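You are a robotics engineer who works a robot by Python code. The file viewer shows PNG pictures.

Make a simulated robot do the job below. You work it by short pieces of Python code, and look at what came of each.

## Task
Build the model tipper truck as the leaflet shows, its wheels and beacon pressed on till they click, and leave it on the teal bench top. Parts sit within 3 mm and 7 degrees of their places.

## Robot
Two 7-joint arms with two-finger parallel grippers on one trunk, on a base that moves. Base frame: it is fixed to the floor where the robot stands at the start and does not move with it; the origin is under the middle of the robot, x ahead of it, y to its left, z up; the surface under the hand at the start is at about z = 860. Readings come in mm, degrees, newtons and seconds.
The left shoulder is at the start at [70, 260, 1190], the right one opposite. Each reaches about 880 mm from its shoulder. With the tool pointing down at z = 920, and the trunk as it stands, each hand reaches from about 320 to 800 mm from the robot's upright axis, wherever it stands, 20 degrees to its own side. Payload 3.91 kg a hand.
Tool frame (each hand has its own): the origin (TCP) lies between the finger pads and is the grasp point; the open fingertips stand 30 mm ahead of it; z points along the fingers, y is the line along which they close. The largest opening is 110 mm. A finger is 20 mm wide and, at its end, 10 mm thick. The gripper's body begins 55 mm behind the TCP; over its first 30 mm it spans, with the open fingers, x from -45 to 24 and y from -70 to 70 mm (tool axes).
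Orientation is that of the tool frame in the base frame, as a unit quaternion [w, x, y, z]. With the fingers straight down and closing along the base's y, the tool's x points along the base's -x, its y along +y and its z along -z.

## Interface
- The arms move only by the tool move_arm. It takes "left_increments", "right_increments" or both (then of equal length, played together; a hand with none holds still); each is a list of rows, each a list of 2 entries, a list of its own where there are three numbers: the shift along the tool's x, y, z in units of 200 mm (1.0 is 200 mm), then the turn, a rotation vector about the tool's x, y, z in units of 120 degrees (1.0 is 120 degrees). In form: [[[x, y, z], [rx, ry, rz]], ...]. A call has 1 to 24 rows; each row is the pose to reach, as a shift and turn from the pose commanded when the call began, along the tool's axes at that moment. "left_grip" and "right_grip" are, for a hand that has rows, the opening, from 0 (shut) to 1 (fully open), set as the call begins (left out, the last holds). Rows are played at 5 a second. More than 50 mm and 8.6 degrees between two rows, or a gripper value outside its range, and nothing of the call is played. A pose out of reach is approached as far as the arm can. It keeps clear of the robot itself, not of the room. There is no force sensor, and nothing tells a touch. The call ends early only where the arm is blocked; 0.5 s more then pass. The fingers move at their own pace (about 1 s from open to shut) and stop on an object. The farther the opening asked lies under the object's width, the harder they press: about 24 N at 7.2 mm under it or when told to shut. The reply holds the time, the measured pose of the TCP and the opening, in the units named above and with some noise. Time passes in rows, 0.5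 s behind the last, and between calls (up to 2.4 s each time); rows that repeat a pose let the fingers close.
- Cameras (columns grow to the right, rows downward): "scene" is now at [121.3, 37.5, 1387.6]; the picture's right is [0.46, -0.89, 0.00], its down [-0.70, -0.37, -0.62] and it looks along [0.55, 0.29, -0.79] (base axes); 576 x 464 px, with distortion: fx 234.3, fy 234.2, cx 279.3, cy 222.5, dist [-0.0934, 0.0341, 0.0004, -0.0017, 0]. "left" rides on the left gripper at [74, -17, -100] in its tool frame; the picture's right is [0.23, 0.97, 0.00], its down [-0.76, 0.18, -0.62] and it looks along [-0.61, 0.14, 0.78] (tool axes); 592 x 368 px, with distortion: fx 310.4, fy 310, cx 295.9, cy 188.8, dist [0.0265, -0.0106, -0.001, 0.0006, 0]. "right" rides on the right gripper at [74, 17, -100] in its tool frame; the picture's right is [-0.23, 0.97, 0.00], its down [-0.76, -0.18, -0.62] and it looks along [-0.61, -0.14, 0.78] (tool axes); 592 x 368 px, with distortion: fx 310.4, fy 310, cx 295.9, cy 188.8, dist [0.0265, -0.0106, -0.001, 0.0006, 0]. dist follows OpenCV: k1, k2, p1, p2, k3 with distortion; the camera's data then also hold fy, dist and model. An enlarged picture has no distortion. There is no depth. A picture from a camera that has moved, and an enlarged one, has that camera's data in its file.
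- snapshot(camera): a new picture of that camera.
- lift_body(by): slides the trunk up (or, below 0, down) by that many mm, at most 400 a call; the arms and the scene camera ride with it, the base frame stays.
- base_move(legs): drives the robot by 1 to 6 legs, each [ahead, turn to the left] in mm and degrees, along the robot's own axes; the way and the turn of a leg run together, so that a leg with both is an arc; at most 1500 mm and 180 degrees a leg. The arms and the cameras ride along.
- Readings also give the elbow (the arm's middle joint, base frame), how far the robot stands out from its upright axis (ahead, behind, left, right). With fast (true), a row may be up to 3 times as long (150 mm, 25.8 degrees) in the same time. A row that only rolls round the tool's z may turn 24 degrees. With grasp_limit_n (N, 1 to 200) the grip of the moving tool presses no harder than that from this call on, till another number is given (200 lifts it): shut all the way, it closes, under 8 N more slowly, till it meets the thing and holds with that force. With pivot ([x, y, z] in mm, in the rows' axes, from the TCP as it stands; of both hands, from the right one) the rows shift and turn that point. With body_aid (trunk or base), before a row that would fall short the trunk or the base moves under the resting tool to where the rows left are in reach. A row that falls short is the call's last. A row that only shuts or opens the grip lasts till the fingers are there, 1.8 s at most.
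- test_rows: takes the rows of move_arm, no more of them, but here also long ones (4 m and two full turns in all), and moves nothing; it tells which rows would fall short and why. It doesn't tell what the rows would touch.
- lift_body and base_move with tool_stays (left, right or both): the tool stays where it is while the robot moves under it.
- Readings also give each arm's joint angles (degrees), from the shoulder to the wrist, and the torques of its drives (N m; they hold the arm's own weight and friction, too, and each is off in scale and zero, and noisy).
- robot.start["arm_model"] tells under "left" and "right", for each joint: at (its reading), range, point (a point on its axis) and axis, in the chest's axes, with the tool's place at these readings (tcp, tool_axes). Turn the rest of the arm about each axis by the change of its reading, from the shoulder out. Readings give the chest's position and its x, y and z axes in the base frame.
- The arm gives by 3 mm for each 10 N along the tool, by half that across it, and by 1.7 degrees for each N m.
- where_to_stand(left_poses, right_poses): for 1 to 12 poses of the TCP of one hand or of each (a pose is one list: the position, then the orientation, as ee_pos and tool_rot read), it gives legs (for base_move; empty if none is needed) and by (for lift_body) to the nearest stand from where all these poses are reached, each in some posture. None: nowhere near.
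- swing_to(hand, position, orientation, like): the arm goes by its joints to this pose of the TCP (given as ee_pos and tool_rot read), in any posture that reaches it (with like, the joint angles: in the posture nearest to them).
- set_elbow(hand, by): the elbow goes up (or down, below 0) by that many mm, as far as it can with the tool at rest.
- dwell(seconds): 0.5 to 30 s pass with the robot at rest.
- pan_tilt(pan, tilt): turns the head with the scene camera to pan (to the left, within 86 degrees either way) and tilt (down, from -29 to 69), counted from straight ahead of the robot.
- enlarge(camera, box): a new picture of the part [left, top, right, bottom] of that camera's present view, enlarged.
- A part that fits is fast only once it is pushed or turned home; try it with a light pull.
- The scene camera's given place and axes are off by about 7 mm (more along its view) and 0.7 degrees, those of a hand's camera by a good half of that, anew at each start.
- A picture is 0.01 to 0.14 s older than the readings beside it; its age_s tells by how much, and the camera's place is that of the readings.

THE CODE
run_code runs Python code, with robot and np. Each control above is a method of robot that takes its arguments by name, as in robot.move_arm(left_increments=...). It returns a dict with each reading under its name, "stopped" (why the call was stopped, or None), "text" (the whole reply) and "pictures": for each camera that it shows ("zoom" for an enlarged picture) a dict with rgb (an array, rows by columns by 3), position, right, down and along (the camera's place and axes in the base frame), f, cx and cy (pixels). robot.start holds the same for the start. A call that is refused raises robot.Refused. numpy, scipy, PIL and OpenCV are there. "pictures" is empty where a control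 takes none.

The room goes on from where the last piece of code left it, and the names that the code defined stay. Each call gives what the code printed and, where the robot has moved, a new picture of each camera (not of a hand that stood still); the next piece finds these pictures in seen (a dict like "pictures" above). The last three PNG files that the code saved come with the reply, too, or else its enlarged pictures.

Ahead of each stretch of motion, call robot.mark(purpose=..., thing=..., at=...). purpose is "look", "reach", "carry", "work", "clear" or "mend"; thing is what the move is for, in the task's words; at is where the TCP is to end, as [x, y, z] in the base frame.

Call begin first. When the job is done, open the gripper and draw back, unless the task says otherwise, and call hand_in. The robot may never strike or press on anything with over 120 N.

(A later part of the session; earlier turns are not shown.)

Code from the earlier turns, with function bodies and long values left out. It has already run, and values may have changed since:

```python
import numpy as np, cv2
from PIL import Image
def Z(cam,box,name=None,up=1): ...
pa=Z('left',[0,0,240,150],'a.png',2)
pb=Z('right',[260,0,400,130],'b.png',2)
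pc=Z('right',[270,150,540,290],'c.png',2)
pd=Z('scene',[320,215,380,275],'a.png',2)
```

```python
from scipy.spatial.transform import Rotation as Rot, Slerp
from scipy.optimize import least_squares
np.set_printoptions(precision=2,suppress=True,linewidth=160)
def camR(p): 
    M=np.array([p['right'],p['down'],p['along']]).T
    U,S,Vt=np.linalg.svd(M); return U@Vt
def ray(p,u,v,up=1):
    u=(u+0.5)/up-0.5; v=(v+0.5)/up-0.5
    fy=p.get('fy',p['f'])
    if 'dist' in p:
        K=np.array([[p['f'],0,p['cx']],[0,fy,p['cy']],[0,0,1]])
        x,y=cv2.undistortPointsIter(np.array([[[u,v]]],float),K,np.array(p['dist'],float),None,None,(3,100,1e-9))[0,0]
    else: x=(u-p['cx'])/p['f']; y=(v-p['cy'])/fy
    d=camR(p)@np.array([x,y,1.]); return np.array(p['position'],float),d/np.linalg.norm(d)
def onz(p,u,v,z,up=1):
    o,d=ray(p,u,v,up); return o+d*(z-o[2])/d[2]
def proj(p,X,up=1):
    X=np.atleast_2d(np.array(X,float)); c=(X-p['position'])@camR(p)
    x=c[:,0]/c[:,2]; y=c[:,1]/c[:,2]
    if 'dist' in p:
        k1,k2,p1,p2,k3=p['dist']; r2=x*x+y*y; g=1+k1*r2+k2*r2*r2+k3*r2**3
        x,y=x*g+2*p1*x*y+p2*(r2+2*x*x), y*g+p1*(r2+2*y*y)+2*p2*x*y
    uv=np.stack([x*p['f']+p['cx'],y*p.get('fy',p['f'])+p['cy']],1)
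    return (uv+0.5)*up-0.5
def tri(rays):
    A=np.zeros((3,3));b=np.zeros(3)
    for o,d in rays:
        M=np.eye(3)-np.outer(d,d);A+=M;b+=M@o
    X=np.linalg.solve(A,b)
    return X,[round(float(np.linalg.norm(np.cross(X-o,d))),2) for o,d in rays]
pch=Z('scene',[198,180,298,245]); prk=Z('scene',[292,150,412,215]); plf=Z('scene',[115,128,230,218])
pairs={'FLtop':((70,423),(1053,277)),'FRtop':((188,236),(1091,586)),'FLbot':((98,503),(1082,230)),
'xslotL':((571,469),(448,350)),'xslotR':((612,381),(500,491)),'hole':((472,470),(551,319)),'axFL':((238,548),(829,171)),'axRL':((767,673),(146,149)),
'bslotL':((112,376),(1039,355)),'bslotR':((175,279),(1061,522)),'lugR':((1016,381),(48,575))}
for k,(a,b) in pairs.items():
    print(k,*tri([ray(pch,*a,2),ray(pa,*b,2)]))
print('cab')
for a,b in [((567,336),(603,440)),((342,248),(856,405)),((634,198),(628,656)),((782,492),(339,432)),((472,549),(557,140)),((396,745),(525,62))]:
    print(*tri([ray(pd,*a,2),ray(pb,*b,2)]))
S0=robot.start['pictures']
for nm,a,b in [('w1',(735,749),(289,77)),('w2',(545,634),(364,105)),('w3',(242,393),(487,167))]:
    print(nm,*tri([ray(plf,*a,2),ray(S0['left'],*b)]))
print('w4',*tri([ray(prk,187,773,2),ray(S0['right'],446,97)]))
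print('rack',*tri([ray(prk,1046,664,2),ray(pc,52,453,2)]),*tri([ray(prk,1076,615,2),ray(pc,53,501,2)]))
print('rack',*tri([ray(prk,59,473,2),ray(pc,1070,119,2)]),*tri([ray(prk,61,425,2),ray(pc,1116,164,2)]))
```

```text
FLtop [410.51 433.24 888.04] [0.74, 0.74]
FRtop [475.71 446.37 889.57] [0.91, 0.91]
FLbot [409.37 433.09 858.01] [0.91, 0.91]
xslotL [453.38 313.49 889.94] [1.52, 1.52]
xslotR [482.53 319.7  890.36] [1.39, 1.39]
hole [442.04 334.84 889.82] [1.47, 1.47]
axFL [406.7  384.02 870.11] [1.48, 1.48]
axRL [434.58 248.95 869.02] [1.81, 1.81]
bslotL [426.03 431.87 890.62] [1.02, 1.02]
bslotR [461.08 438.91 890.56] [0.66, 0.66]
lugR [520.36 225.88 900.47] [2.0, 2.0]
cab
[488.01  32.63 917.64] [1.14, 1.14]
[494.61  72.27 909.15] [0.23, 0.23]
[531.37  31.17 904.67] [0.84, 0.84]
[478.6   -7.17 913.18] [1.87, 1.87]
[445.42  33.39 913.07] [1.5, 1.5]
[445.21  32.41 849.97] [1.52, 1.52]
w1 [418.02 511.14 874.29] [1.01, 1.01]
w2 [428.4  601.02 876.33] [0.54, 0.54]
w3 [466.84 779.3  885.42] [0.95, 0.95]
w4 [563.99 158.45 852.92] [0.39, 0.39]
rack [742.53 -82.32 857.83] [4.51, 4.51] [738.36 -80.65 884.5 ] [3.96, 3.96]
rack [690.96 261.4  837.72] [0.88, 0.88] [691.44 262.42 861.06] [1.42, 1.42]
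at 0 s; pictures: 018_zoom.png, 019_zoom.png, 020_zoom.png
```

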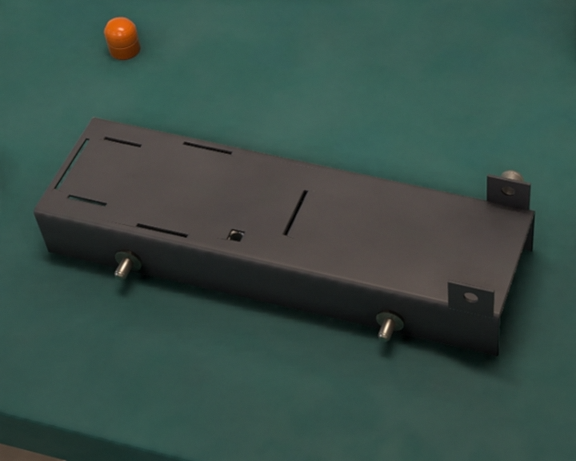

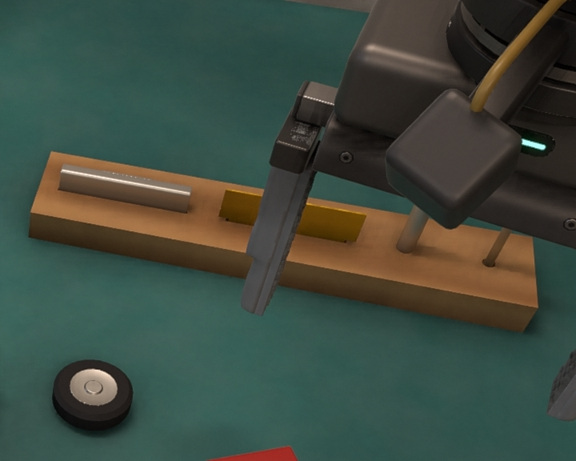

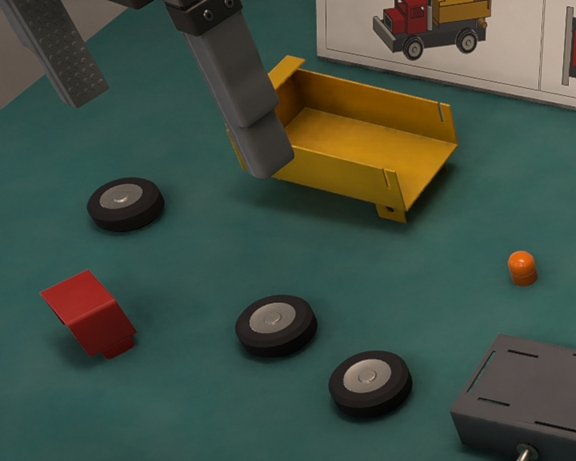

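```python
def topview(p,x0,x1,y0,y1,z,res=1.0):
    xs=np.arange(x1,x0,-res); ys=np.arange(y1,y0,-res)
    X,Y=np.meshgrid(xs,ys,indexing='ij')
    uv=proj(p,np.stack([X.ravel(),Y.ravel(),np.full(X.size,z)],1)).reshape(X.shape+(2,)).astype(np.float32)
    return cv2.remap(p['rgb'],uv[...,0],uv[...,1],cv2.INTER_CUBIC)
pw=Z('scene',[40,60,460,320])
im=topview(pw,150,1100,-300,1050,860).copy()
for x in range(200,1100,100):
    cv2.line(im,(0,1100-x),(1350,1100-x),(255,255,255),1); cv2.putText(im,str(x),(2,1100-x-2),0,0.5,(255,255,0),1)
for y in range(-200,1050,100):
    cv2.line(im,(1050-y,0),(1050-y,950),(255,255,255),1); cv2.putText(im,str(y),(1050-y+2,15),0,0.5,(255,255,0),1)
Image.fromarray(im).save('a.png')
AM=robot.start['arm_model']
def fk(h,q,all=False):
    m=AM[h]; T=np.eye(4); pts=[]; ax=[]
    for i in range(7):
        a=np.array(m['axis'][i]); a=a/np.linalg.norm(a); p=np.array(m['point'][i])
        pts.append(T[:3,:3]@p+T[:3,3]); ax.append(T[:3,:3]@a)
        Rm=Rot.from_rotvec(a*np.radians(q[i]-m['at'][i])).as_matrix()
        J=np.eye(4);J[:3,:3]=Rm;J[:3,3]=p-Rm@p; T=T@J
    P=T[:3,:3]@np.array(m['tcp'])+T[:3,3]; Rr=T[:3,:3]@np.array(m['tool_axes']).T
    return (P,Rr,np.array(pts),np.array(ax)) if all else (P,Rr)
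for h in ['left','right']:
    P,Rr,pts,ax=fk(h,[0]*7,True); print(h,P,'\n',Rr,'\n',np.hstack([pts,ax]))
```

```text
left [  69.98  260.06 -877.92] 
 [[-1.  0.  0.]
 [ 0.  1.  0.]
 [-0.  0. -1.]] 
 [[  69.8   187.5     0.1     0.     -1.     -0.  ]
 [  69.8   259.9     0.1     1.     -0.      0.  ]
 [  69.86  260.02 -113.42   -0.     -0.      1.  ]
 [ 100.92  260.03 -378.35   -0.     -1.     -0.  ]
 [  70.    260.04 -610.38    1.     -0.      0.  ]
 [  69.98  260.07 -687.92   -0.     -1.     -0.  ]
 [  70.    260.08 -742.92   -0.     -0.      1.  ]]
right [  69.97 -260.38 -878.1 ] 
 [[-1.  0.  0.]
 [ 0.  1.  0.]
 [-0.  0. -1.]] 
 [[  69.8  -188.1     0.      0.     -1.     -0.  ]
 [  69.81 -260.4    -0.02   -1.      0.     -0.  ]
 [  69.8  -260.45 -113.55    0.      0.     -1.  ]
 [ 100.88 -260.41 -378.47    0.     -1.     -0.  ]
 [  69.91 -260.44 -610.57   -1.     -0.     -0.  ]
 [  69.94 -260.46 -688.1     0.     -1.     -0.  ]
 [  69.97 -260.43 -743.1     0.      0.     -1.  ]]
at 0 s; pictures: a.png
```

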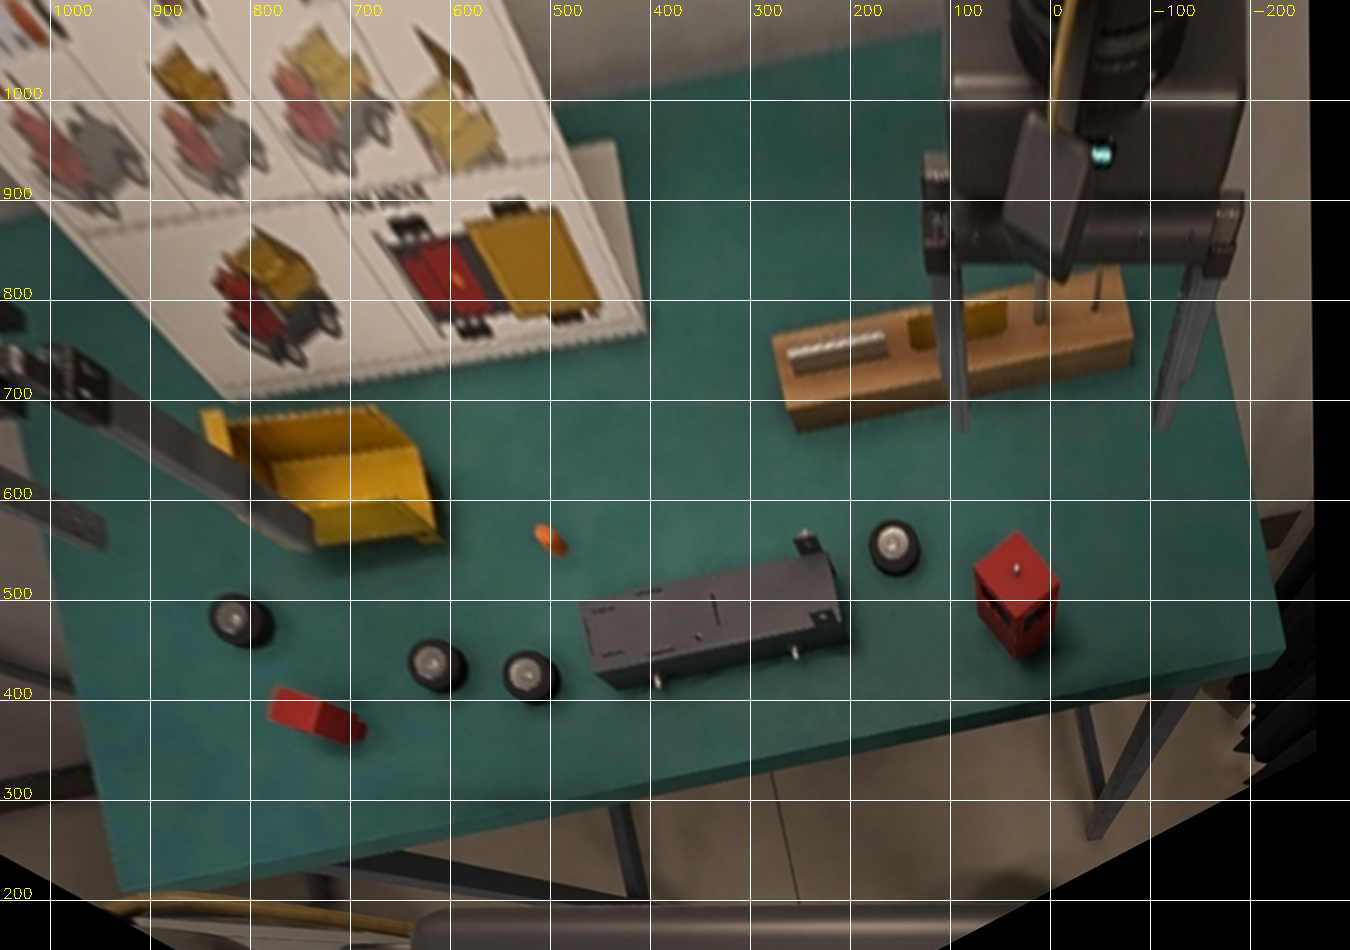

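```python
for i in range(3):
    r=robot.snapshot(camera='left'); print(r['text'], [k for k in r.keys()]); p=r['pictures']['left']; print(p['position'],p['right'].tolist(),p['along'].tolist())
for i in range(4):
    r=robot.dwell(seconds=0.5)
    print(r['left_ee_pos'],r['left_tool_rot'],r['right_ee_pos'],r['right_tool_rot'],r['robot x, y, heading'],r['chest position'],r['left_joint angles'],r['left_grip_width'])
print(r['text'])
r=robot.snapshot(camera='left');p=r['pictures']['left']; print(p['position'],p['right'].tolist(),p['along'].tolist())
help(robot)
```

```text
taken ['stopped', 'text', 'taken', 'pictures']
[ 303.   493.1 1213.2] [-0.2269, 0.9739, -0.0017] [0.6068, 0.1401, -0.7824]
taken ['stopped', 'text', 'taken', 'pictures']
[ 303.   493.1 1213.2] [-0.2269, 0.9739, -0.0017] [0.6068, 0.1401, -0.7824]
taken ['stopped', 'text', 'taken', 'pictures']
[ 303.   493.1 1213.2] [-0.2269, 0.9739, -0.0017] [0.6068, 0.1401, -0.7824]
[378.0, 508.0, 1111.9] [-0.001, 0.001, 1.0, 0.0] [456.5, 5.1, 1100.9] [0.001, 0.0, 1.0, 0.0] [0.7, 1.6, -0.3] [-1.1, 0.1, 1190.0] [-9.1, 127.5, 9.8, 115.8, -70.5, 32.0, 127.9] 110.0
[378.0, 508.0, 1111.9] [-0.001, 0.001, 1.0, 0.0] [456.5, 5.1, 1100.9] [0.001, 0.0, 1.0, 0.0] [0.7, 1.6, -0.3] [-1.1, 0.1, 1190.0] [-9.1, 127.5, 9.8, 115.8, -70.5, 32.0, 127.9] 110.0
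[378.0, 508.0, 1111.9] [-0.001, 0.001, 1.0, 0.0] [456.5, 5.1, 1100.9] [0.001, 0.0, 1.0, 0.0] [0.7, 1.6, -0.3] [-1.1, 0.1, 1190.0] [-9.1, 127.5, 9.8, 115.8, -70.5, 32.0, 127.9] 110.0
[378.0, 508.0, 1111.9] [-0.001, 0.001, 1.0, 0.0] [456.5, 5.1, 1100.9] [0.001, 0.0, 1.0, 0.0] [0.7, 1.6, -0.3] [-1.1, 0.1, 1190.0] [-9.1, 127.5, 9.8, 115.8, -70.5, 32.0, 127.9] 110.0
clock: 2.0
left_ee_pos: [378.0, 508.0, 1111.9]
left_tool_rot: [-0.001, 0.001, 1.0, 0.0]
left_grip_width: 110.0
left_joint angles: [-9.1, 127.5, 9.8, 115.8, -70.5, 32.0, 127.9]
left_joint torques: [9.04, 14.75, 6.38, -3.6, 0.01, 0.04, -0.03]
left_elbow: [137.2, 555.7, 1416.0]
right_ee_pos: [456.5, 5.1, 1100.9]
right_tool_rot: [0.001, 0.0, 1.0, 0.0]
right_grip_width: 109.9
right_joint angles: [122.3, 0.2, -99.5, 96.7, -76.5, 30.9, -172.5]
right_joint torques: [18.75, 3.96, 10.16, -5.04, -0.1, -0.07, 0.03]
right_elbow: [392.5, -230.4, 1385.8]
trunk travel left (down, up): [-700.0, 240.0]
robot x, y, heading: [0.7, 1.6, -0.3]
stands out: [503.0, 284.0, 640.0, 323.0]
chest position: [-1.1, 0.1, 1190.0]
chest axes: [[1.0, 0.0, -0.0001], [0.0, 1.0, -0.0002], [0.0001, 0.0002, 1.0]]
head pan, tilt: [27.6, 51.9]
[ 303.   493.1 1213.2] [-0.227, 0.9739, -0.0017] [0.6069, 0.1401, -0.7824]
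Help on Robot in module __main__ object:

class Robot(builtins.object)
 |  Methods defined here:
 |
 |  __getattr__(self, name)
 |
 |  __init__(self)
 |      Initialize self.  See help(type(self)) for accurate signature.
 |
 |  ----------------------------------------------------------------------
 |  Data descriptors defined here:
 |
 |  __dict__
 |      dictionary for instance variables
 |
 |  __weakref__
 |      list of weak references to the object
 |
 |  ----------------------------------------------------------------------
 |  Data and other attributes defined here:
 |
 |  Refused = <class '__main__.Refused'>
at 2 s; pictures: scene
```

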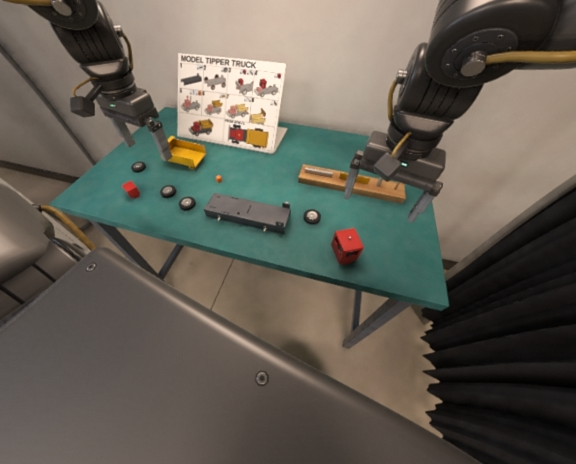

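```python
def Rz(d): return Rot.from_euler('z',d,degrees=True).as_matrix()
def Rx(d): return Rot.from_euler('x',d,degrees=True).as_matrix()
def Ry(d): return Rot.from_euler('y',d,degrees=True).as_matrix()
def down(psi): # tool z down, tool x (camera side) at heading psi
    return Rz(psi)@np.diag([1.,-1,-1])
def frame(z,x):
    z=np.array(z,float);z/=np.linalg.norm(z);x=np.array(x,float);x=x-z*(x@z);x/=np.linalg.norm(x);return np.array([x,np.cross(z,x),z]).T
LIM=np.array(AM['left']['range'])
def ik(h,P,Rm,q0,it=80,center=0.0):
    q=np.array(q0,float)
    mid=LIM.mean(1); half=(LIM[:,1]-LIM[:,0])/2
    for k in range(it):
        p,r,pts,ax=fk(h,q,True)
        e=np.r_[(P-p)/300,Rot.from_matrix(Rm@r.T).as_rotvec()]
        J=np.vstack([np.cross(ax,p-pts).T/300,ax.T])
        Ji=J.T@np.linalg.inv(J@J.T+1e-4*np.eye(6))
        dq=Ji@e
        if center and k<it-8:
            g=-((q-mid)/half)**5*center
            dq+=(np.eye(7)-Ji@J)@g
        n=np.abs(dq).max()
        if n>0.3: dq*=0.3/n
        q=np.clip(q+np.degrees(dq),LIM[:,0],LIM[:,1])
        if not center and np.linalg.norm(e)<1e-4: break
    p,r=fk(h,q)
    return q,np.linalg.norm(P-p)+300*np.linalg.norm(Rot.from_matrix(Rm@r.T).as_rotvec())
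rng=np.random.default_rng(0)
def best_ik(h,P,Rm,n=6):
    out=[]
    for i in range(n):
        q0=LIM[:,0]+(LIM[:,1]-LIM[:,0])*(0.15+0.7*rng.random(7)) if i>0 else np.array(AM[h]['at'])*[1,1,1,1,1,1,0]
        q,e=ik(h,np.array(P,float),Rm,q0,50,0.3)
        if e<1:
            m=np.minimum(q-LIM[:,0],LIM[:,1]-q).min(); out.append((m,q))
    if not out: return None
    out.sort(key=lambda t:-t[0]); m,q=out[0]
    return round(m),q.round(0),fk(h,q,True)[2][3].round(0)
import time;t=time.time()
a0,b0=60,220
def C(a,b,z,zc=1190): return np.array([a-a0,b-b0,z-zc],float)
for nm,h,P,psis in [('chassis','right',C(523,222,900),[90,-90]),('w1','left',C(514,415,891),[0,90,180,-90]),('w3','left',C(619,678,891),[0,90,180,-90]),('w4','left',C(568,39,891),[0,90,180,-90]),
   ('body','left',C(717,545,910),[90,-90]),('tail','right',C(740,-63,920),[90,-90]),('stack','right',C(741,-145,950),[0,90,180,-90])]:
    for ps in psis: print(nm,ps,best_ik(h,P,down(ps),4))
print(time.time()-t)
```

```text
chassis 90 (19, array([ 102.,   -2., -113.,   98.,  -65.,    9.,  -80.]), array([ 441., -216.,   68.]))
chassis -90 (18, array([ 102.,   -2., -112.,   97.,  -66.,    9.,   99.]), array([ 441., -217.,   65.]))
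w1 0 (16, array([ 101.,   27., -115.,  117.,  -68.,    0.,   -2.]), array([415., 408.,  56.]))
w1 90 None
w1 180 None
w1 -90 (16, array([ 102.,   27., -115.,  117.,  -68.,    0.,  -92.]), array([415., 408.,  57.]))
w3 0 (19, array([100.,  -3., 118.,  81.,  65.,  14.,  11.]), array([446., 267.,  55.]))
w3 90 (20, array([101.,  -3., 119.,  81.,  64.,  15., 101.]), array([445., 268.,  57.]))
w3 180 (10, array([  98.,   49., -113.,   79.,  -74.,    8.,  120.]), array([340., 525.,  25.]))
w3 -90 (3, array([ -63.,  144.,   20.,   86.,  -37.,   25., -132.]), array([362., 473., 116.]))
w4 0 None
w4 90 None
w4 180 None
w4 -90 None
body 90 (14, array([101.,  -9., 126.,  59.,  65.,  26., 128.]), array([444., 224.,  53.]))
body -90 None
tail 90 (16, array([ 101.,   13., -131.,   49.,  -66.,   33., -141.]), array([ 441., -325.,   49.]))
tail -90 (11, array([  98.,   14., -122.,   44.,  -73.,   27.,   32.]), array([ 443., -324.,   35.]))
stack 0 (13, array([101.,   1., 128.,  42.,  71.,  36.,  45.]), array([ 444., -292.,   55.]))
stack 90 (8, array([ 104.,   18., -139.,   46.,  -64.,   40., -148.]), array([ 431., -358.,   67.]))
stack 180 (8, array([ 100.,   18., -127.,   37.,  -76.,   32.,  110.]), array([ 436., -351.,   44.]))
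stack -90 (13, array([103.,   1., 134.,  46.,  65.,  39., 130.]), array([ 443., -289.,   65.]))
4.8924241065979
at 2 s; pictures: none, as the robot has not moved
```

```python
def rodb(a,t):
    K=np.array([[0,-a[2],a[1]],[a[2],0,-a[0]],[-a[1],a[0],0]])
    return np.eye(3)+np.sin(t)[:,None,None]*K+(1-np.cos(t))[:,None,None]*(K@K)
MZ={h:fk(h,[0]*7,True) for h in ['left','right']}
def fkb(h,Q):
    P0,R0,p0,a0_=MZ[h]; N=len(Q); R=np.tile(np.eye(3),(N,1,1)); t=np.zeros((N,3)); pts=[];ax=[]
    for i in range(7):
        pts.append(R@p0[i]+t); ax.append(R@a0_[i])
        Rm=rodb(a0_[i],np.radians(Q[:,i])); tt=p0[i]-Rm@p0[i]
        t=t+np.einsum('nij,nj->ni',R,tt); R=R@Rm
    return R@P0+t,R@R0,np.stack(pts,1),np.stack(ax,1)
def ikb(h,P,Rm,N=60,it=60,Q=None,center=0.3):
    if Q is None: Q=LIM[:,0]+(LIM[:,1]-LIM[:,0])*(0.1+0.8*rng.random((N,7)))
    Q=np.array(Q,float); mid=LIM.mean(1); half=(LIM[:,1]-LIM[:,0])/2
    for k in range(it):
        p,r,pts,ax=fkb(h,Q)
        e=np.hstack([(P-p)/300,Rot.from_matrix(Rm@r.transpose(0,2,1)).as_rotvec()])
        J=np.concatenate([np.cross(ax,p[:,None]-pts)/300,ax],2).transpose(0,2,1)
        Ji=J.transpose(0,2,1)@np.linalg.inv(J@J.transpose(0,2,1)+1e-4*np.eye(6))
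        dq=np.einsum('nij,nj->ni',Ji,e)
        if k<it-10 and center:
            g=-((Q-mid)/half)**5*center; dq+=np.einsum('nij,nj->ni',np.eye(7)-Ji@J,g)
        n=np.abs(dq).max(1,keepdims=True); dq*=np.minimum(1,0.3/(n+1e-9))
        Q=np.clip(Q+np.degrees(dq),LIM[:,0],LIM[:,1])
    p,r,pts,ax=fkb(h,Q)
    err=np.linalg.norm(P-p,axis=1)+300*np.linalg.norm(Rot.from_matrix(Rm@r.transpose(0,2,1)).as_rotvec(),axis=1)
    ok=err<1; Q=Q[ok]; el=pts[ok,3]; m=np.minimum(Q-LIM[:,0],LIM[:,1]-Q).min(1)
    o=np.argsort(-m); res=[]
    for i in o:
        if all(np.abs(Q[i]-x[1]).max()>40 for x in res): res.append((round(m[i]),Q[i].round(0),el[i].round(0)))
    return res
def show(nm,res): print(nm, ' | '.join(f"m{m} q{q.astype(int).tolist()} e{e.astype(int).tolist()}" for m,q,e in res[:3]) or None)
t=time.time()
for nm,h,P,psis in [('chassis','right',C(523,222,900),[90,-90]),('w1','left',C(514,415,891),[0,90,180,-90]),('w2','left',C(542,500,891),[180]),('w3','left',C(619,678,891),[0,180]),('w4','left',C(568,39,891),[0,90,180,-90]),
   ('body','left',C(717,545,910),[90,-90]),('tail','right',C(740,-63,920),[90,-90]),('stack','right',C(741,-145,950),[0,90,180,-90])]:
    for ps in psis: show(f'{nm} {ps}',ikb(h,P,down(ps)))
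print(time.time()-t)
```

```text
chassis 90 m19 q[102, -2, -113, 98, -65, 9, -80] e[441, -216, 68]
chassis -90 m18 q[102, -2, -112, 97, -66, 9, 99] e[441, -217, 65]
w1 0 m16 q[101, 27, -115, 117, -68, 0, -2] e[415, 408, 56]
w1 90 m16 q[101, 27, -115, 117, -68, 0, 88] e[415, 408, 56]
w1 180 None
w1 -90 m16 q[102, 27, -115, 117, -68, 0, -92] e[415, 408, 57]
w2 180 m11 q[99, 39, -112, 111, -72, 1, 161] e[378, 478, 38]
w3 0 m19 q[100, -3, 117, 81, 65, 14, 11] e[446, 267, 54] | m11 q[99, 48, -115, 79, -73, 9, -59] e[340, 525, 29] | m2 q[-64, 142, 25, 85, -42, 23, -44] e[359, 482, 107]
w3 180 m10 q[98, 49, -113, 79, -74, 8, 120] e[340, 525, 25] | m8 q[95, -5, 107, 79, 75, 8, -164] e[449, 257, 24] | m0 q[-66, 140, 30, 85, -47, 22, 134] e[355, 490, 98]
w4 0 None
w4 90 None
w4 180 None
w4 -90 None
body 90 m14 q[101, -9, 128, 59, 63, 28, 127] e[444, 225, 57] | m11 q[98, 23, -119, 55, -73, 21, 34] e[428, 381, 36]
body -90 m18 q[101, 22, -127, 58, -66, 26, -142] e[427, 378, 50] | m13 q[99, -10, 121, 57, 70, 23, -49] e[445, 222, 43]
tail 90 m16 q[101, 13, -131, 49, -66, 33, -141] e[441, -325, 49] | m12 q[98, -9, 123, 45, 72, 28, -38] e[446, -224, 37]
tail -90 m14 q[101, -9, 131, 50, 65, 33, 136] e[444, -224, 51] | m11 q[98, 14, -122, 44, -73, 27, 32] e[443, -324, 35]
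stack 0 m12 q[101, 1, 128, 41, 72, 36, 46] e[444, -292, 54] | m10 q[101, 18, -129, 39, -74, 34, -68] e[435, -353, 49]
stack 90 m12 q[101, 1, 128, 41, 72, 36, -44] e[444, -292, 54] | m8 q[104, 18, -139, 46, -64, 40, -148] e[431, -358, 67]
stack 180 m8 q[100, 18, -127, 37, -76, 33, 110] e[436, -351, 45] | m7 q[99, 2, 123, 36, 77, 32, -128] e[445, -298, 43]
stack -90 m14 q[103, 1, 133, 46, 65, 39, 130] e[443, -289, 65] | m10 q[101, 18, -129, 39, -74, 34, 22] e[435, -353, 49]
3.0275824069976807
at 2 s; pictures: none, as the robot has not moved
```

```python
for zc in [1190,1260,1120]:
    print('chest',zc)
    print('     ',' '.join(f'{y:4d}' for y in range(-200,701,75)))
    for x in range(750,349,-80):
        row=[]
        for y in range(-200,701,75):
            r=ikb('left',np.array([x,y,891-zc],float),down(0),N=24,it=40); row.append(f'{r[0][0]:4d}' if r else '   .')
        print(f'{x:5d}',' '.join(row))
```

```text
chest 1190
      -200 -125  -50   25  100  175  250  325  400  475  550  625  700
  750    .    .    .    .    .    .    5    .    .    .    .    .    .
  670    .    .    .    8   16   13   13   15   14   18   21    .    .
  590    .    .    5   17   17   15   15   13   15   19   17   16   11
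  510    .    .   13   18   18   17   15   13   11   20   25   17   19
  430    .    3   13   22   18   17   20   12   11   20   23   28   24
  350    .    2   11   20   12    5    3    5   10   18   29   35   35
chest 1260
      -200 -125  -50   25  100  175  250  325  400  475  550  625  700
  750    .    .    .    .    .    .    .    .    .    .    .    .    .
  670    .    .    .    9   16   17   14   18   18   23   10    .    .
  590    .    .    2   16   16   17   16   15   15   19   18   21    .
  510    .    .   12   22   18   17   16   18   14   22   23   19   22
  430    .    2   13   19   19   17   23   14   13   21   21   20   24
  350    .    0   10   17   17   12   10   11   14   24   24   23   21
chest 1120
      -200 -125  -50   25  100  175  250  325  400  475  550  625  700
  750    .    .    .    .    .   11   12   12    .    .    .    .    .
  670    .    .    .    1   14   12   11   14    9    7   14    .    .
  590    .    .    5   15   16   15   18   12   14   18   16   11   17
  510    .    .   13   20   18   16   14   12   10   20   23   20   20
  430    .    3   14   20   19   17   14   11   16   21   26   26   27
  350    .    2   12   18    8    2    .    1    7   15   26   30   31
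at 2 s; pictures: none, as the robot has not moved
```

```python
import os,pickle
F0={'scene':234.3,'left':310.4,'right':310.4}; SZ={'scene':(576,464),'left':(592,368),'right':(592,368)}
def hires(cam,box=None,s=3):
    W,H=SZ[cam]
    if box is None: box=[0,0,W,H]
    tw,th=W/s,H/s
    nx=max(1,int(np.ceil((box[2]-box[0]-2)/(tw*0.94)-1e-6))); ny=max(1,int(np.ceil((box[3]-box[1]-2)/(th*0.94)-1e-6)))
    xs=np.linspace(box[0],max(box[0],box[2]-tw),nx); ys=np.linspace(box[1],max(box[1],box[3]-th),ny)
    T=[]
    for y in ys:
        for x in xs:
            x=min(max(x,0),W-tw); y=min(max(y,0),H-th)
            T.append(robot.enlarge(camera=cam,box=[int(x),int(y),int(x+tw),int(y+th)])['pictures']['zoom'])
    f=F0[cam]*s
    x0=min(-t['cx']/t['f'] for t in T); x1=max((t['rgb'].shape[1]-1-t['cx'])/t['f'] for t in T)
    y0=min(-t['cy']/t['f'] for t in T); y1=max((t['rgb'].shape[0]-1-t['cy'])/t['f'] for t in T)
    w,h=int((x1-x0)*f),int((y1-y0)*f); acc=np.zeros((h,w,3),np.float32); ws=np.zeros((h,w),np.float32)
    for t in T:
        k=f/t['f']; M=np.array([[k,0,-t['cx']*k-x0*f],[0,k,-t['cy']*k-y0*f]])
        hh,ww=t['rgb'].shape[:2]
        wt=np.minimum.outer(np.minimum(np.arange(hh),hh-1-np.arange(hh)),np.minimum(np.arange(ww),ww-1-np.arange(ww))).astype(np.float32).clip(0,15)**2
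        a=cv2.warpAffine(t['rgb'].astype(np.float32),M,(w,h),flags=cv2.INTER_CUBIC,borderMode=cv2.BORDER_REPLICATE); b=cv2.warpAffine(wt,M,(w,h))
        acc+=a*b[...,None]; ws+=b
    rgb=(acc/np.maximum(ws,1e-6)[...,None]).clip(0,255).astype(np.uint8)
    p={k:T[0][k] for k in ['position','right','down','along']}; p.update(f=f,cx=-x0*f,cy=-y0*f,rgb=rgb,cam=cam); return p
def view(p,name,box=None,up=1,gain=1.0,gamma=1.0):
    im=p['rgb'] if isinstance(p,dict) else p
    if box is not None: im=im[box[1]:box[3],box[0]:box[2]]
    if gain!=1 or gamma!=1: im=(255*(im/255.*gain).clip(0,1)**gamma).astype(np.uint8)
    im=Image.fromarray(im)
    if up!=1: im=im.resize((int(im.width*up),int(im.height*up)),Image.LANCZOS)
    im.save(name); print(name,im.size)
PIC={}
t=time.time()
PIC['s0']=hires('scene',[105,125,420,280],6); print(time.time()-t)
PIC['l0']=hires('left',[0,0,592,300],4); print(time.time()-t)
PIC['r0']=hires('right',[60,0,592,300],4); print(time.time()-t)
for k in PIC: print(k,PIC[k]['rgb'].shape)
view(PIC['s0'],'a.png',up=0.6); view(PIC['l0'],'b.png',up=0.5); view(PIC['r0'],'c.png',up=0.5)
```

```text
13.64551830291748
36.130460262298584
52.2328155040741
s0 (983, 1985, 3)
l0 (1193, 2334, 3)
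r0 (1192, 2099, 3)
a.png (1191, 589)
b.png (1167, 596)
c.png (1049, 596)
at 2 s; pictures: a.png, b.png, c.png
```

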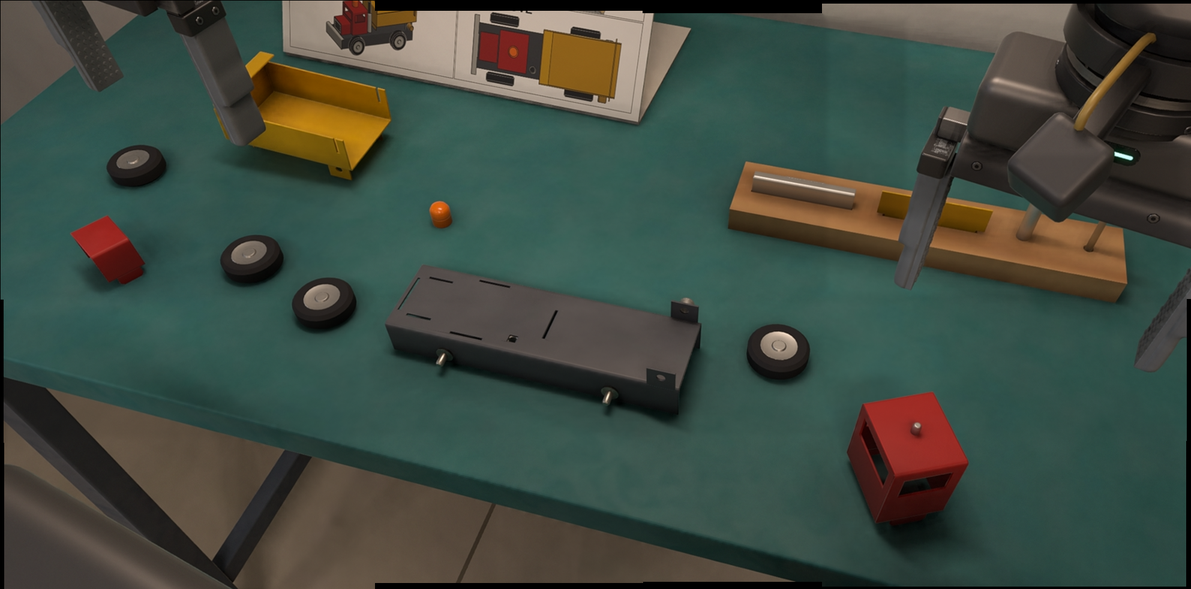

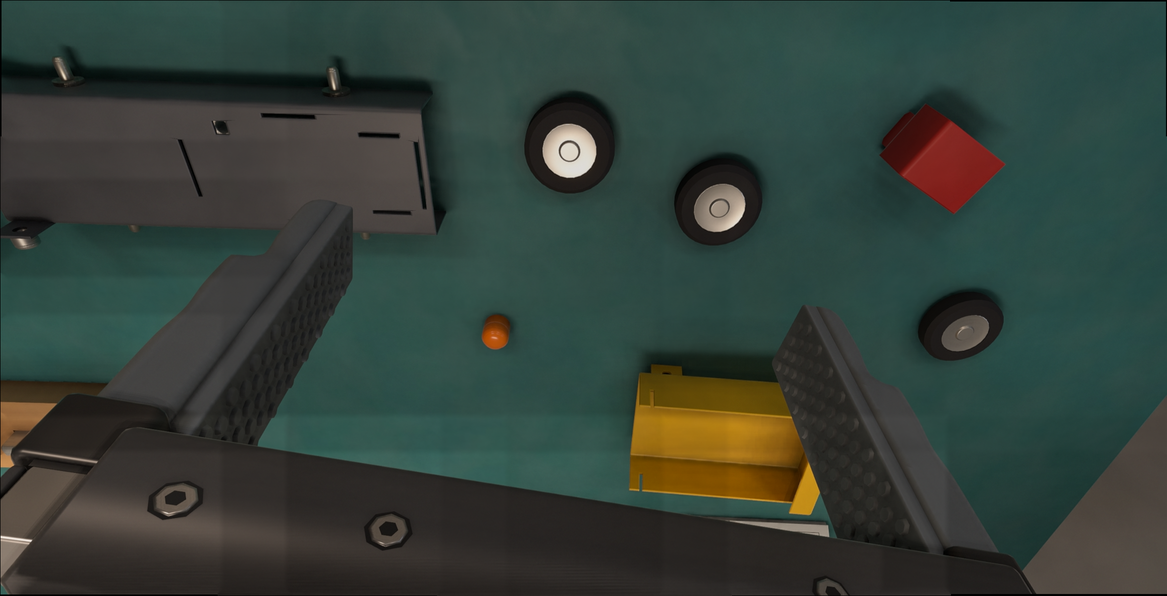

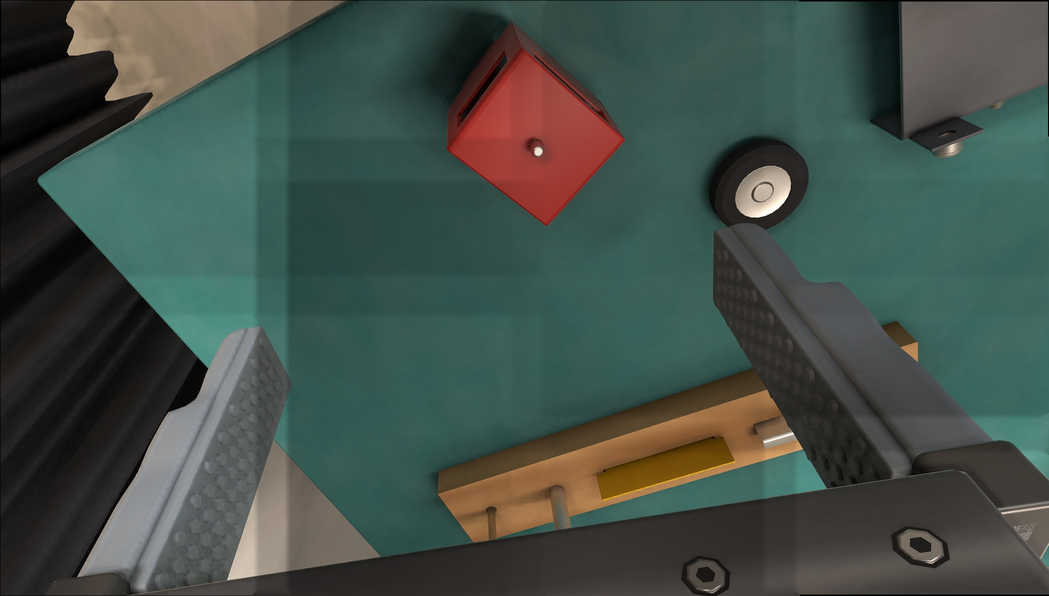

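```python
PAR={}; PRI={}
def setp(k,v,s=None):
    PAR[k]=np.array(v,float).copy(); 
    if s is not None: PRI[k]=(np.array(v,float).copy(),np.broadcast_to(np.array(s,float),np.shape(v)).copy())
setp('c_scene',[0]*6,[5,5,7,.5,.5,.5]); setp('c_left',[0]*6,[3,3,3,.3,.3,.3]); setp('c_right',[0]*6,[3,3,3,.3,.3,.3])
def rv(v): return cv2.Rodrigues(np.radians(np.array(v,float)))[0]
def campose(p):
    if '_R' not in p: p['_R']=camR(p)
    R=p['_R']; d=PAR['c_'+p['cam']]
    o=np.array(p['position'])+R@d[:3]; R=R@rv(d[3:])
    if p.get('adj') in PAR:
        d=PAR[p['adj']]; o=o+R@d[:3]; R=R@rv(d[3:])
    return o,R
def pj(p,X,cp=None):
    o,R=cp or campose(p); c=(np.atleast_2d(X)-o)@R
    return np.stack([c[:,0]/c[:,2]*p['f']+p['cx'],c[:,1]/c[:,2]*p['f']+p['cy']],1)
def ry(p,u,v):
    o,R=campose(p); d=R@np.array([(u-p['cx'])/p['f'],(v-p['cy'])/p['f'],1]); return o,d/np.linalg.norm(d)
def oz(p,u,v,z):
    o,d=ry(p,u,v); return o+d*(z-o[2])/d[2]
def opl(p,u,v,P0,n):
    o,d=ry(p,u,v); return o+d*((P0-o)@n)/(d@n)
def U(u,v,up=2,off=(0,0)): return ((u+.5)/up-.5+off[0],(v+.5)/up-.5+off[1])
# primitives: ('p',X) ('s',A,B) ('c',C,e1,e2,r,a0,a1) ('l',A,B,r,side)
def prim_pts(pr,t,o):
    k=pr[0]
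    if k=='p': return np.tile(pr[1],(len(t),1))
    if k=='s': return pr[1]+np.outer(t,pr[2]-pr[1])
    if k=='c':
        a=2*np.pi*t; return pr[1]+pr[4]*(np.outer(np.cos(a),pr[2])+np.outer(np.sin(a),pr[3]))
    if k=='l':
        A,B,r,sd=pr[1:]; ax=(B-A)/np.linalg.norm(B-A); v=o-A; v=v-ax*(v@ax); D=np.linalg.norm(v); v=v/D; w=np.cross(ax,v)
        return A+np.outer(t,B-A)+r*(v*r/D+sd*w*np.sqrt(1-(r/D)**2))
SHAPE={}; OBJ={}   # OBJ: name -> (shape, posefn)
def rect(d,nm,x0,x1,y0,y1,z):
    c=[np.array([x0,y0,z]),np.array([x1,y0,z]),np.array([x1,y1,z]),np.array([x0,y1,z])]
    for i,s in enumerate(['r','f','l','b']): d[nm+'_'+s]=('s',c[i],c[(i+1)%4])
    d[nm]=('p',(c[0]+c[2])/2)
A_=lambda *a: np.array(a,float)
EX,EY,EZ=np.eye(3)
def sh_chassis():
    d={}; L,W,H=PAR['ch_dim']; sw=PAR['ch_sw'][0]/2
    bx,bl=PAR['ch_bum']; rect(d,'bum',bx-sw,bx+sw,-bl/2,bl/2,0)
    cx,cl=PAR['ch_x']; rect(d,'xs',cx-sw,cx+sw,-cl/2,cl/2,0)
    hx,hy,hw=PAR['ch_hole']; rect(d,'hole',hx-hw/2,hx+hw/2,hy-hw/2,hy+hw/2,0)
    xf,xr,az,at,ar,wy,wr=PAR['ch_ax']; lx,lz,lr,lw,lh,ly=PAR['ch_lug']
    d['front']=('s',A_(L/2,-W/2+2,0),A_(L/2,W/2-2,0)); d['rear']=('s',A_(-L/2,-W/2+2,0),A_(-L/2,W/2-2,0))
    for s,n in [(1,'L'),(-1,'R')]:
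        x,l,y=PAR['ch_bon']; rect(d,'bon'+n,x-l/2,x+l/2,s*y-sw,s*y+sw,0)
        x,l,y=PAR['ch_cab']; rect(d,'cab'+n,x-l/2,x+l/2,s*y-sw,s*y+sw,0)
        d['bot'+n]=('s',A_(-L/2,s*W/2,-H),A_(L/2,s*W/2,-H)); d['top'+n]=('s',A_(-L/2+30,s*(W/2-.6),-.6),A_(L/2,s*(W/2-.6),-.6))
        for e,m in [(1,'F'),(-1,'B')]:
            d['v'+m+n]=('s',A_(e*L/2,s*W/2,-2),A_(e*L/2,s*W/2,-H)); d['t'+m+n]=('p',A_(e*L/2,s*(W/2-.6),-.6)); d['b'+m+n]=('p',A_(e*L/2,s*W/2,-H))
            x=xf if e>0 else xr
            d['ax'+m+n]=('p',A_(x,s*at,az))
            for sd in (1,-1): d['ax'+m+n+'+-'[sd<0]]=('l',A_(x,s*(wy+2),az),A_(x,s*(at-1.5),az),ar,sd)
            d['wa'+m+n]=('c',A_(x,s*wy,az),EX,EZ,wr); d['at'+m+n]=('c',A_(x,s*at,az),EX,EZ,ar*.7)
        for io,y in [('o',ly),('i',ly-1.5)]:
            d['lug'+io+n]=('p',A_(lx,s*y,lz)); d['lugc'+io+n]=('c',A_(lx,s*y,lz),EX,EZ,lr)
            d['lugt'+io+n]=('s',A_(lx-lw/2,s*y,lh),A_(lx+lw/2,s*y,lh)); d['lugf'+io+n]=('s',A_(lx+lw/2,s*y,1),A_(lx+lw/2,s*y,lh)); d['lugb'+io+n]=('s',A_(lx-lw/2,s*y,1),A_(lx-lw/2,s*y,lh))
    return d
SHAPE['chassis']=sh_chassis
def sh_wheel():
    R,T,rh,zh,rc,zc,bev=PAR['wh']
    return {'hub':('c',A_(0,0,zh),EX,EY,rh),'cap':('c',A_(0,0,zc),EX,EY,rc),'c':('p',A_(0,0,zc)),'top':('c',A_(0,0,T-bev),EX,EY,R),'bot':('c',A_(0,0,bev),EX,EY,R)}
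SHAPE['wheel']=sh_wheel
def xf(pr,Rm,t):
    k=pr[0]
    if k=='p': return ('p',Rm@pr[1]+t)
    if k=='s': return ('s',Rm@pr[1]+t,Rm@pr[2]+t)
    if k=='c': return ('c',Rm@pr[1]+t,Rm@pr[2],Rm@pr[3],pr[4])
    if k=='l': return ('l',Rm@pr[1]+t,Rm@pr[2]+t,pr[3],pr[4])
def Rzf(d):
    c,s=np.cos(np.radians(d)),np.sin(np.radians(d)); return np.array([[c,-s,0],[s,c,0],[0,0,1]])
def onbench(name,shape,xyy,dz=lambda:0):
    setp(name,xyy,[50,50,30][:len(xyy)])
    OBJ[name]=(shape,lambda p=None:(Rzf(PAR[name][2] if len(PAR[name])>2 else 0),A_(PAR[name][0],PAR[name][1],PAR['zb'][0]+dz())))
OBS=[]
def addpt(pic,obj,prim,uv,sig=1.0): OBS.append(dict(pic=pic,obj=obj,prim=prim,uv=np.array([uv],float),t=np.zeros(1),n=None,sig=sig))
def resid(obs):
    sh={};po={};cp={};out=[]
    for o in obs:
        s,pf=OBJ[o['obj']]; p=PIC[o['pic']]
        if s not in sh: sh[s]=SHAPE[s]()
        if o['pic'] not in cp: cp[o['pic']]=campose(p)
        key=(o['obj'],o['pic'])
        if key not in po: po[key]=pf(p)
        c=cp[o['pic']]
        e=pj(p,prim_pts(xf(sh[s][o['prim']],*po[key]),o['t'],c[0]),c)-o['uv']
        out.append(e.ravel()/o['sig'] if o['n'] is None else (e*o['n']).sum(1)/o['sig'])
    return out
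def solve(free,obs=None,verbose=True,nfev=25):
    obs=OBS if obs is None else obs
    sz=[PAR[k].size for k in free]; ix=np.r_[0,np.cumsum(sz)]
    def put(x):
        for i,k in enumerate(free): PAR[k]=x[ix[i]:ix[i+1]].copy()
    def f(x):
        put(x); r=np.concatenate(resid(obs)); r=r/np.sqrt(1+(r/rs)**2)**0.85 if rs else r
        return np.concatenate([r]+[(PAR[k]-PRI[k][0])/PRI[k][1] for k in free if k in PRI])
    rs=0 if all(o['n'] is None for o in obs) else 1.5
    s=least_squares(f,np.concatenate([PAR[k] for k in free]),max_nfev=nfev,x_scale='jac',diff_step=None); put(s.x)
    sd=np.sqrt(np.diag(np.linalg.pinv(s.jac.T@s.jac)))
    if verbose:
        for i,k in enumerate(free): print(k,PAR[k],'+-',sd[ix[i]:ix[i+1]])
        rr={}
        for o,r in zip(obs,resid(obs)): rr.setdefault(o['pic'],[]).append(r*o['sig'])
        print('med px',{k:round(float(np.median(np.abs(np.concatenate(v)))),2) for k,v in rr.items()})
setp('zb',[860],5)
setp('ch_dim',[230,68,30],5); setp('ch_sw',[2.5],1); setp('ch_bum',[110,36],5); setp('ch_x',[-10,30],9); setp('ch_hole',[14,22,8],9)
setp('ch_ax',[67,-70,-19,52,2.5,37,7],[9,9,5,5,1,2,2]); setp('ch_lug',[-102,11,3.5,22,20,34],[5,5,2,4,4,2]); setp('ch_bon',[90,20,20],9); setp('ch_cab',[48,26,28],9)
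setp('wh',[24,14,13,14.5,4.5,16,2],[3,3,3,3,2,3,2])
onbench('ch0','chassis',[466,325,101.8],lambda:PAR['ch_dim'][2])
for n,v in [('w1',[418,511]),('w2',[428,601]),('w3',[467,790]),('w4',[548,155])]: onbench(n,'wheel',v)
for n,p,c in [('pch',pch,'scene'),('pa',pa,'left'),('pd',pd,'scene'),('pb',pb,'right'),('plf',plf,'scene'),('prk',prk,'scene'),('pc',pc,'right')]: p['cam']=c; PIC[n]=p
for k,a,b in [('tFL',(70,423),(1053,277)),('tFR',(188,236),(1091,586)),('bFL',(98,503),(1082,230)),('xs',(591.5,425),(475,422)),('hole',(472,470),(551,319)),
   ('axFL',(238,548),(829,171)),('axBL',(767,673),(146,149)),('bum',(144,327),(1050,440)),('lugiR',(1016,381),(48,575)),('bonL',(173,400),(947,339)),('bonR',(246,284),(981,533)),('cabL',(324,461),(720,291)),
   ('cabR',(415,296),None),('tBR',(1069,423),None),('tBL',(1000,627),None),('bBL',(996,708),None),('lugoL',(942,594),None)]:
    addpt('pch','ch0',k,U(*a))
    if b: addpt('pa','ch0',k,U(*b))
for n,a,b in [('w1',(735,749),(569.5,151)),('w2',(545,634),(719.5,208)),('w3',(242,393),(965,331))]:
    addpt('plf',n,'c',U(*a)); addpt('l0',n,'c',U(*b,up=.5),2)
addpt('prk','w4','c',U(187,773)); addpt('r0','w4','c',U(763,192,.5),2)
addpt('r0','ch0','lugiR',U(947,134,.5),2); addpt('r0','ch0','tBR',U(903,140,.5),3)
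setp('pts',[488,33,930, 495,72,920, 531,31,920, 478,-7,920, 445,33,920, 445,32,868],50)
SHAPE['pts']=lambda:{str(i):('p',PAR['pts'][3*i:3*i+3]) for i in range(6)}; OBJ['pts']=('pts',lambda p=None:(np.eye(3),np.zeros(3)))
for i,(a,b) in enumerate([((567,336),(603,440)),((342,248),(856,405)),((634,198),(628,656)),((782,492),(339,432)),((472,549),(557,140)),((396,745),(525,62))]):
    addpt('pd','pts',str(i),U(*a),2); addpt('pb','pts',str(i),U(*b),2)
CHP=['ch_dim','ch_bum','ch_x','ch_hole','ch_ax','ch_lug','ch_bon','ch_cab']
solve(['c_scene','c_left','c_right','zb','ch0','w1','w2','w3','w4','wh','pts']+CHP)
```

```text
c_scene [-1.21 -3.22  0.88 -0.17  0.3   0.12] +- [2.96 3.13 3.14 0.25 0.21 0.2 ]
c_left [-2.88  2.34  0.87 -0.2   0.14 -0.34] +- [2.59 2.33 2.18 0.25 0.2  0.21]
c_right [ 0.6  -3.56 -1.55  0.23  0.09  0.06] +- [2.44 2.34 2.19 0.28 0.26 0.25]
zb [858.63] +- [2.92]
ch0 [471.02 321.29 101.71] +- [2.52 2.25 0.24]
w1 [421.93 509.06] +- [2.58 2.91]
w2 [433.44 600.41] +- [2.77 3.47]
w3 [476.49 790.12] +- [3.36 5.02]
w4 [548.   151.51] +- [3.   2.35]
wh [24.   14.   13.   14.5   4.5  16.11  2.  ] +- [3.   3.   3.   3.   2.   1.08 2.  ]
pts [476.54  32.94 935.48 482.48  70.46 928.02 515.23  31.41 926.65 468.8   -5.02 928.78 437.53  33.79 928.04 437.41  32.86 866.56] +- [2.97 2.56 4.23 2.89 2.47 3.92 3.64 2.61 4.87 3.   2.74 4.44 2.59 2.54 3.84 2.7  2.61 4.23]
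ch_dim [238.66  68.1   31.92] +- [1.62 0.6  0.62]
ch_bum [114.82  36.  ] +- [0.85 5.  ]
ch_x [-6.24 30.  ] +- [0.41 9.  ]
ch_hole [16.88 22.04  8.  ] +- [0.42 0.38 9.  ]
ch_ax [ 71.98 -65.44 -20.26  46.69   2.5   37.     7.  ] +- [0.61 0.61 0.58 0.44 1.   2.   2.  ]
ch_lug [-105.69   10.16    3.5    22.     20.     34.75] +- [0.76 0.5  2.   4.   4.   0.39]
ch_bon [96.69 20.   20.98] +- [0.7  9.   0.29]
ch_cab [52.78 26.   28.82] +- [0.49 9.   0.36]
med px {'pch': 0.34, 'pa': 0.3, 'plf': 0.18, 'l0': 0.47, 'prk': 0.18, 'r0': 0.28, 'pd': 0.46, 'pb': 0.14}
at 2 s; pictures: none, as the robot has not moved
```

```python
ST={'r':r if 'left_ee_pos' in r else robot.start}
def q2R(q): return Rot.from_quat([q[1],q[2],q[3],q[0]]).as_matrix()
def R2q(R): x=Rot.from_matrix(R).as_quat(); return [float(x[3]),float(x[0]),float(x[1]),float(x[2])]
def pose(h): r=ST['r']; return np.array(r[h+'_ee_pos'],float),q2R(r[h+'_tool_rot'])
def ang(Ra,Rb): return np.degrees(np.linalg.norm(Rot.from_matrix(Ra.T@Rb).as_rotvec()))
def dense(wps,blend=30,vmax=40,wmax=7.8):
    # polyline with rounded corners; s counts rows at full speed
    Ps=[np.array(w[0],float) for w in wps]; Rs=[w[1] for w in wps]; n=len(wps)
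    def at(i,t): return Ps[i]+(Ps[i+1]-Ps[i])*t, Rs[i]@Rot.from_rotvec(Rot.from_matrix(Rs[i].T@Rs[i+1]).as_rotvec()*t).as_matrix()
    def mix(a,b,t): return a[0]+(b[0]-a[0])*t, a[1]@Rot.from_rotvec(Rot.from_matrix(a[1].T@b[1]).as_rotvec()*t).as_matrix()
    Ls=[max(np.linalg.norm(Ps[i+1]-Ps[i]),1e-6) for i in range(n-1)]; out=[]
    for i in range(n-1):
        b0=min(blend/Ls[i],.5) if i>0 else 0; b1=min(blend/Ls[i],.5) if i<n-2 else 0
        out+= [at(i,t) for t in np.linspace(b0,1-b1,30)]
        if i<n-2:
            a=at(i,1-b1); c=at(i+1,min(blend/Ls[i+1],.5)); m=(Ps[i+1],Rs[i+1])
            out+=[mix(mix(a,m,t),mix(m,c,t),t) for t in np.linspace(0,1,16)[1:-1]]
    s=np.r_[0,np.cumsum([max(np.linalg.norm(b[0]-a[0])/vmax,ang(a[1],b[1])/wmax)+1e-9 for a,b in zip(out,out[1:])])]
    def f(u):
        x=u*s[-1]; i=min(np.searchsorted(s,x,'right')-1,len(out)-2); return mix(out[i],out[i+1],(x-s[i])/(s[i+1]-s[i]))
    return f,s[-1]
def timing(n):
    v=np.ones(n)
    if n>=4: v[0]=.55; v[-1]=.4; v[-2]=.8
    return np.cumsum(v)/v.sum()
def torows(P0,R0,poses): return [[(R0.T@(P-P0)/200).tolist(),(np.degrees(Rot.from_matrix(R0.T@Rm).as_rotvec())/120).tolist()] for P,Rm in poses]
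def plan(goals,blend=30,vmax=40,wmax=7.8,nmin=1,start=None):
    fs={h:dense([(start or {}).get(h) or pose(h)]+list(w),blend,vmax,wmax) for h,w in goals.items()}
    S=max(v[1] for v in fs.values()); n=max(nmin,int(np.ceil(S+(1.25 if S>2.5 else 0))))
    return {h:[f(u) for u in timing(n)] for h,(f,_) in fs.items()}
def report(r,hs=('left','right')):
    ST['r']=r
    for h in hs:
        P,Rm=pose(h); print(h,P,'z',Rm[:,2].round(3).tolist(),'psi %.1f'%np.degrees(np.arctan2(Rm[1,0],Rm[0,0])),'w',r[h+'_grip_width'],'q',[round(x) for x in r[h+'_joint angles']],'el',[round(x) for x in r[h+'_elbow']])
    if r['stopped']: print('STOPPED',r['stopped'])
    ex=[l for l in r['text'].split('\n') if not any(l.startswith(k) for k in ['clock','left_','right_','trunk','robot x','stands','chest','head'])]
    if ex: print(ex)
def test(goals,**k):
    pl=plan(goals,**k); kw={}
    for h,ps in pl.items():
        idx=np.unique(np.linspace(0,len(ps)-1,min(24,len(ps))).round().astype(int)); kw[h+'_increments']=torows(*pose(h),[ps[i] for i in idx])
    print(len(ps),'rows:',robot.test_rows(**kw)['text'])
def play(pl,grip=None,quiet=False,**kw):
    n=len(next(iter(pl.values()))); nc=int(np.ceil(n/24)); cut=np.linspace(0,n,nc+1).round().astype(int)
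    base={h:pose(h) for h in pl}
    for a,b in zip(cut,cut[1:]):
        k=dict(kw)
        for h,ps in pl.items():
            k[h+'_increments']=torows(*base[h],ps[a:b]); base[h]=ps[b-1]
            if grip and h in grip and a==0: k[h+'_grip']=grip[h]/110
        r=robot.move_arm(**k); ST['r']=r
        if r['stopped']: break
    if not quiet:
        report(r,list(pl))
        for h,ps in pl.items(): print('  miss',h,pose(h)[0]-ps[-1][0],'%.2f deg'%ang(pose(h)[1],ps[-1][1]))
    return r
def go(goals,grip=None,blend=30,vmax=40,wmax=7.8,nmin=1,**kw): return play(plan(goals,blend,vmax,wmax,nmin),grip,**kw)
def shot(name,cam,box=None,s=3):
    p=hires(cam,box,s); p['st']={k:v for k,v in ST['r'].items() if k not in('pictures','arm_model','text')}; PIC[name]=p; return p
for k in PIC:
    PIC[k]['st']={a:b for a,b in robot.start.items() if a not in('pictures','arm_model','text')}
ST['r']=robot.start
mid=(A_(455,340,1040),down(145)); hov=(A_(548,152,975),down(102))
test({'left':[mid,hov,(A_(548,152,891),down(102))]})
```

```text
14 rows: left hand would fall short: row 9, 10, 11, 12, 13, 14 (row 9: joint 1, 2 at its end (1 is at the shoulder); short by 19.0 mm and 4.0 degrees; another posture of the arm reaches the last pose; with body_aid the robot looks for a place from which the rows are in reach)
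at 2 s; pictures: scene
```

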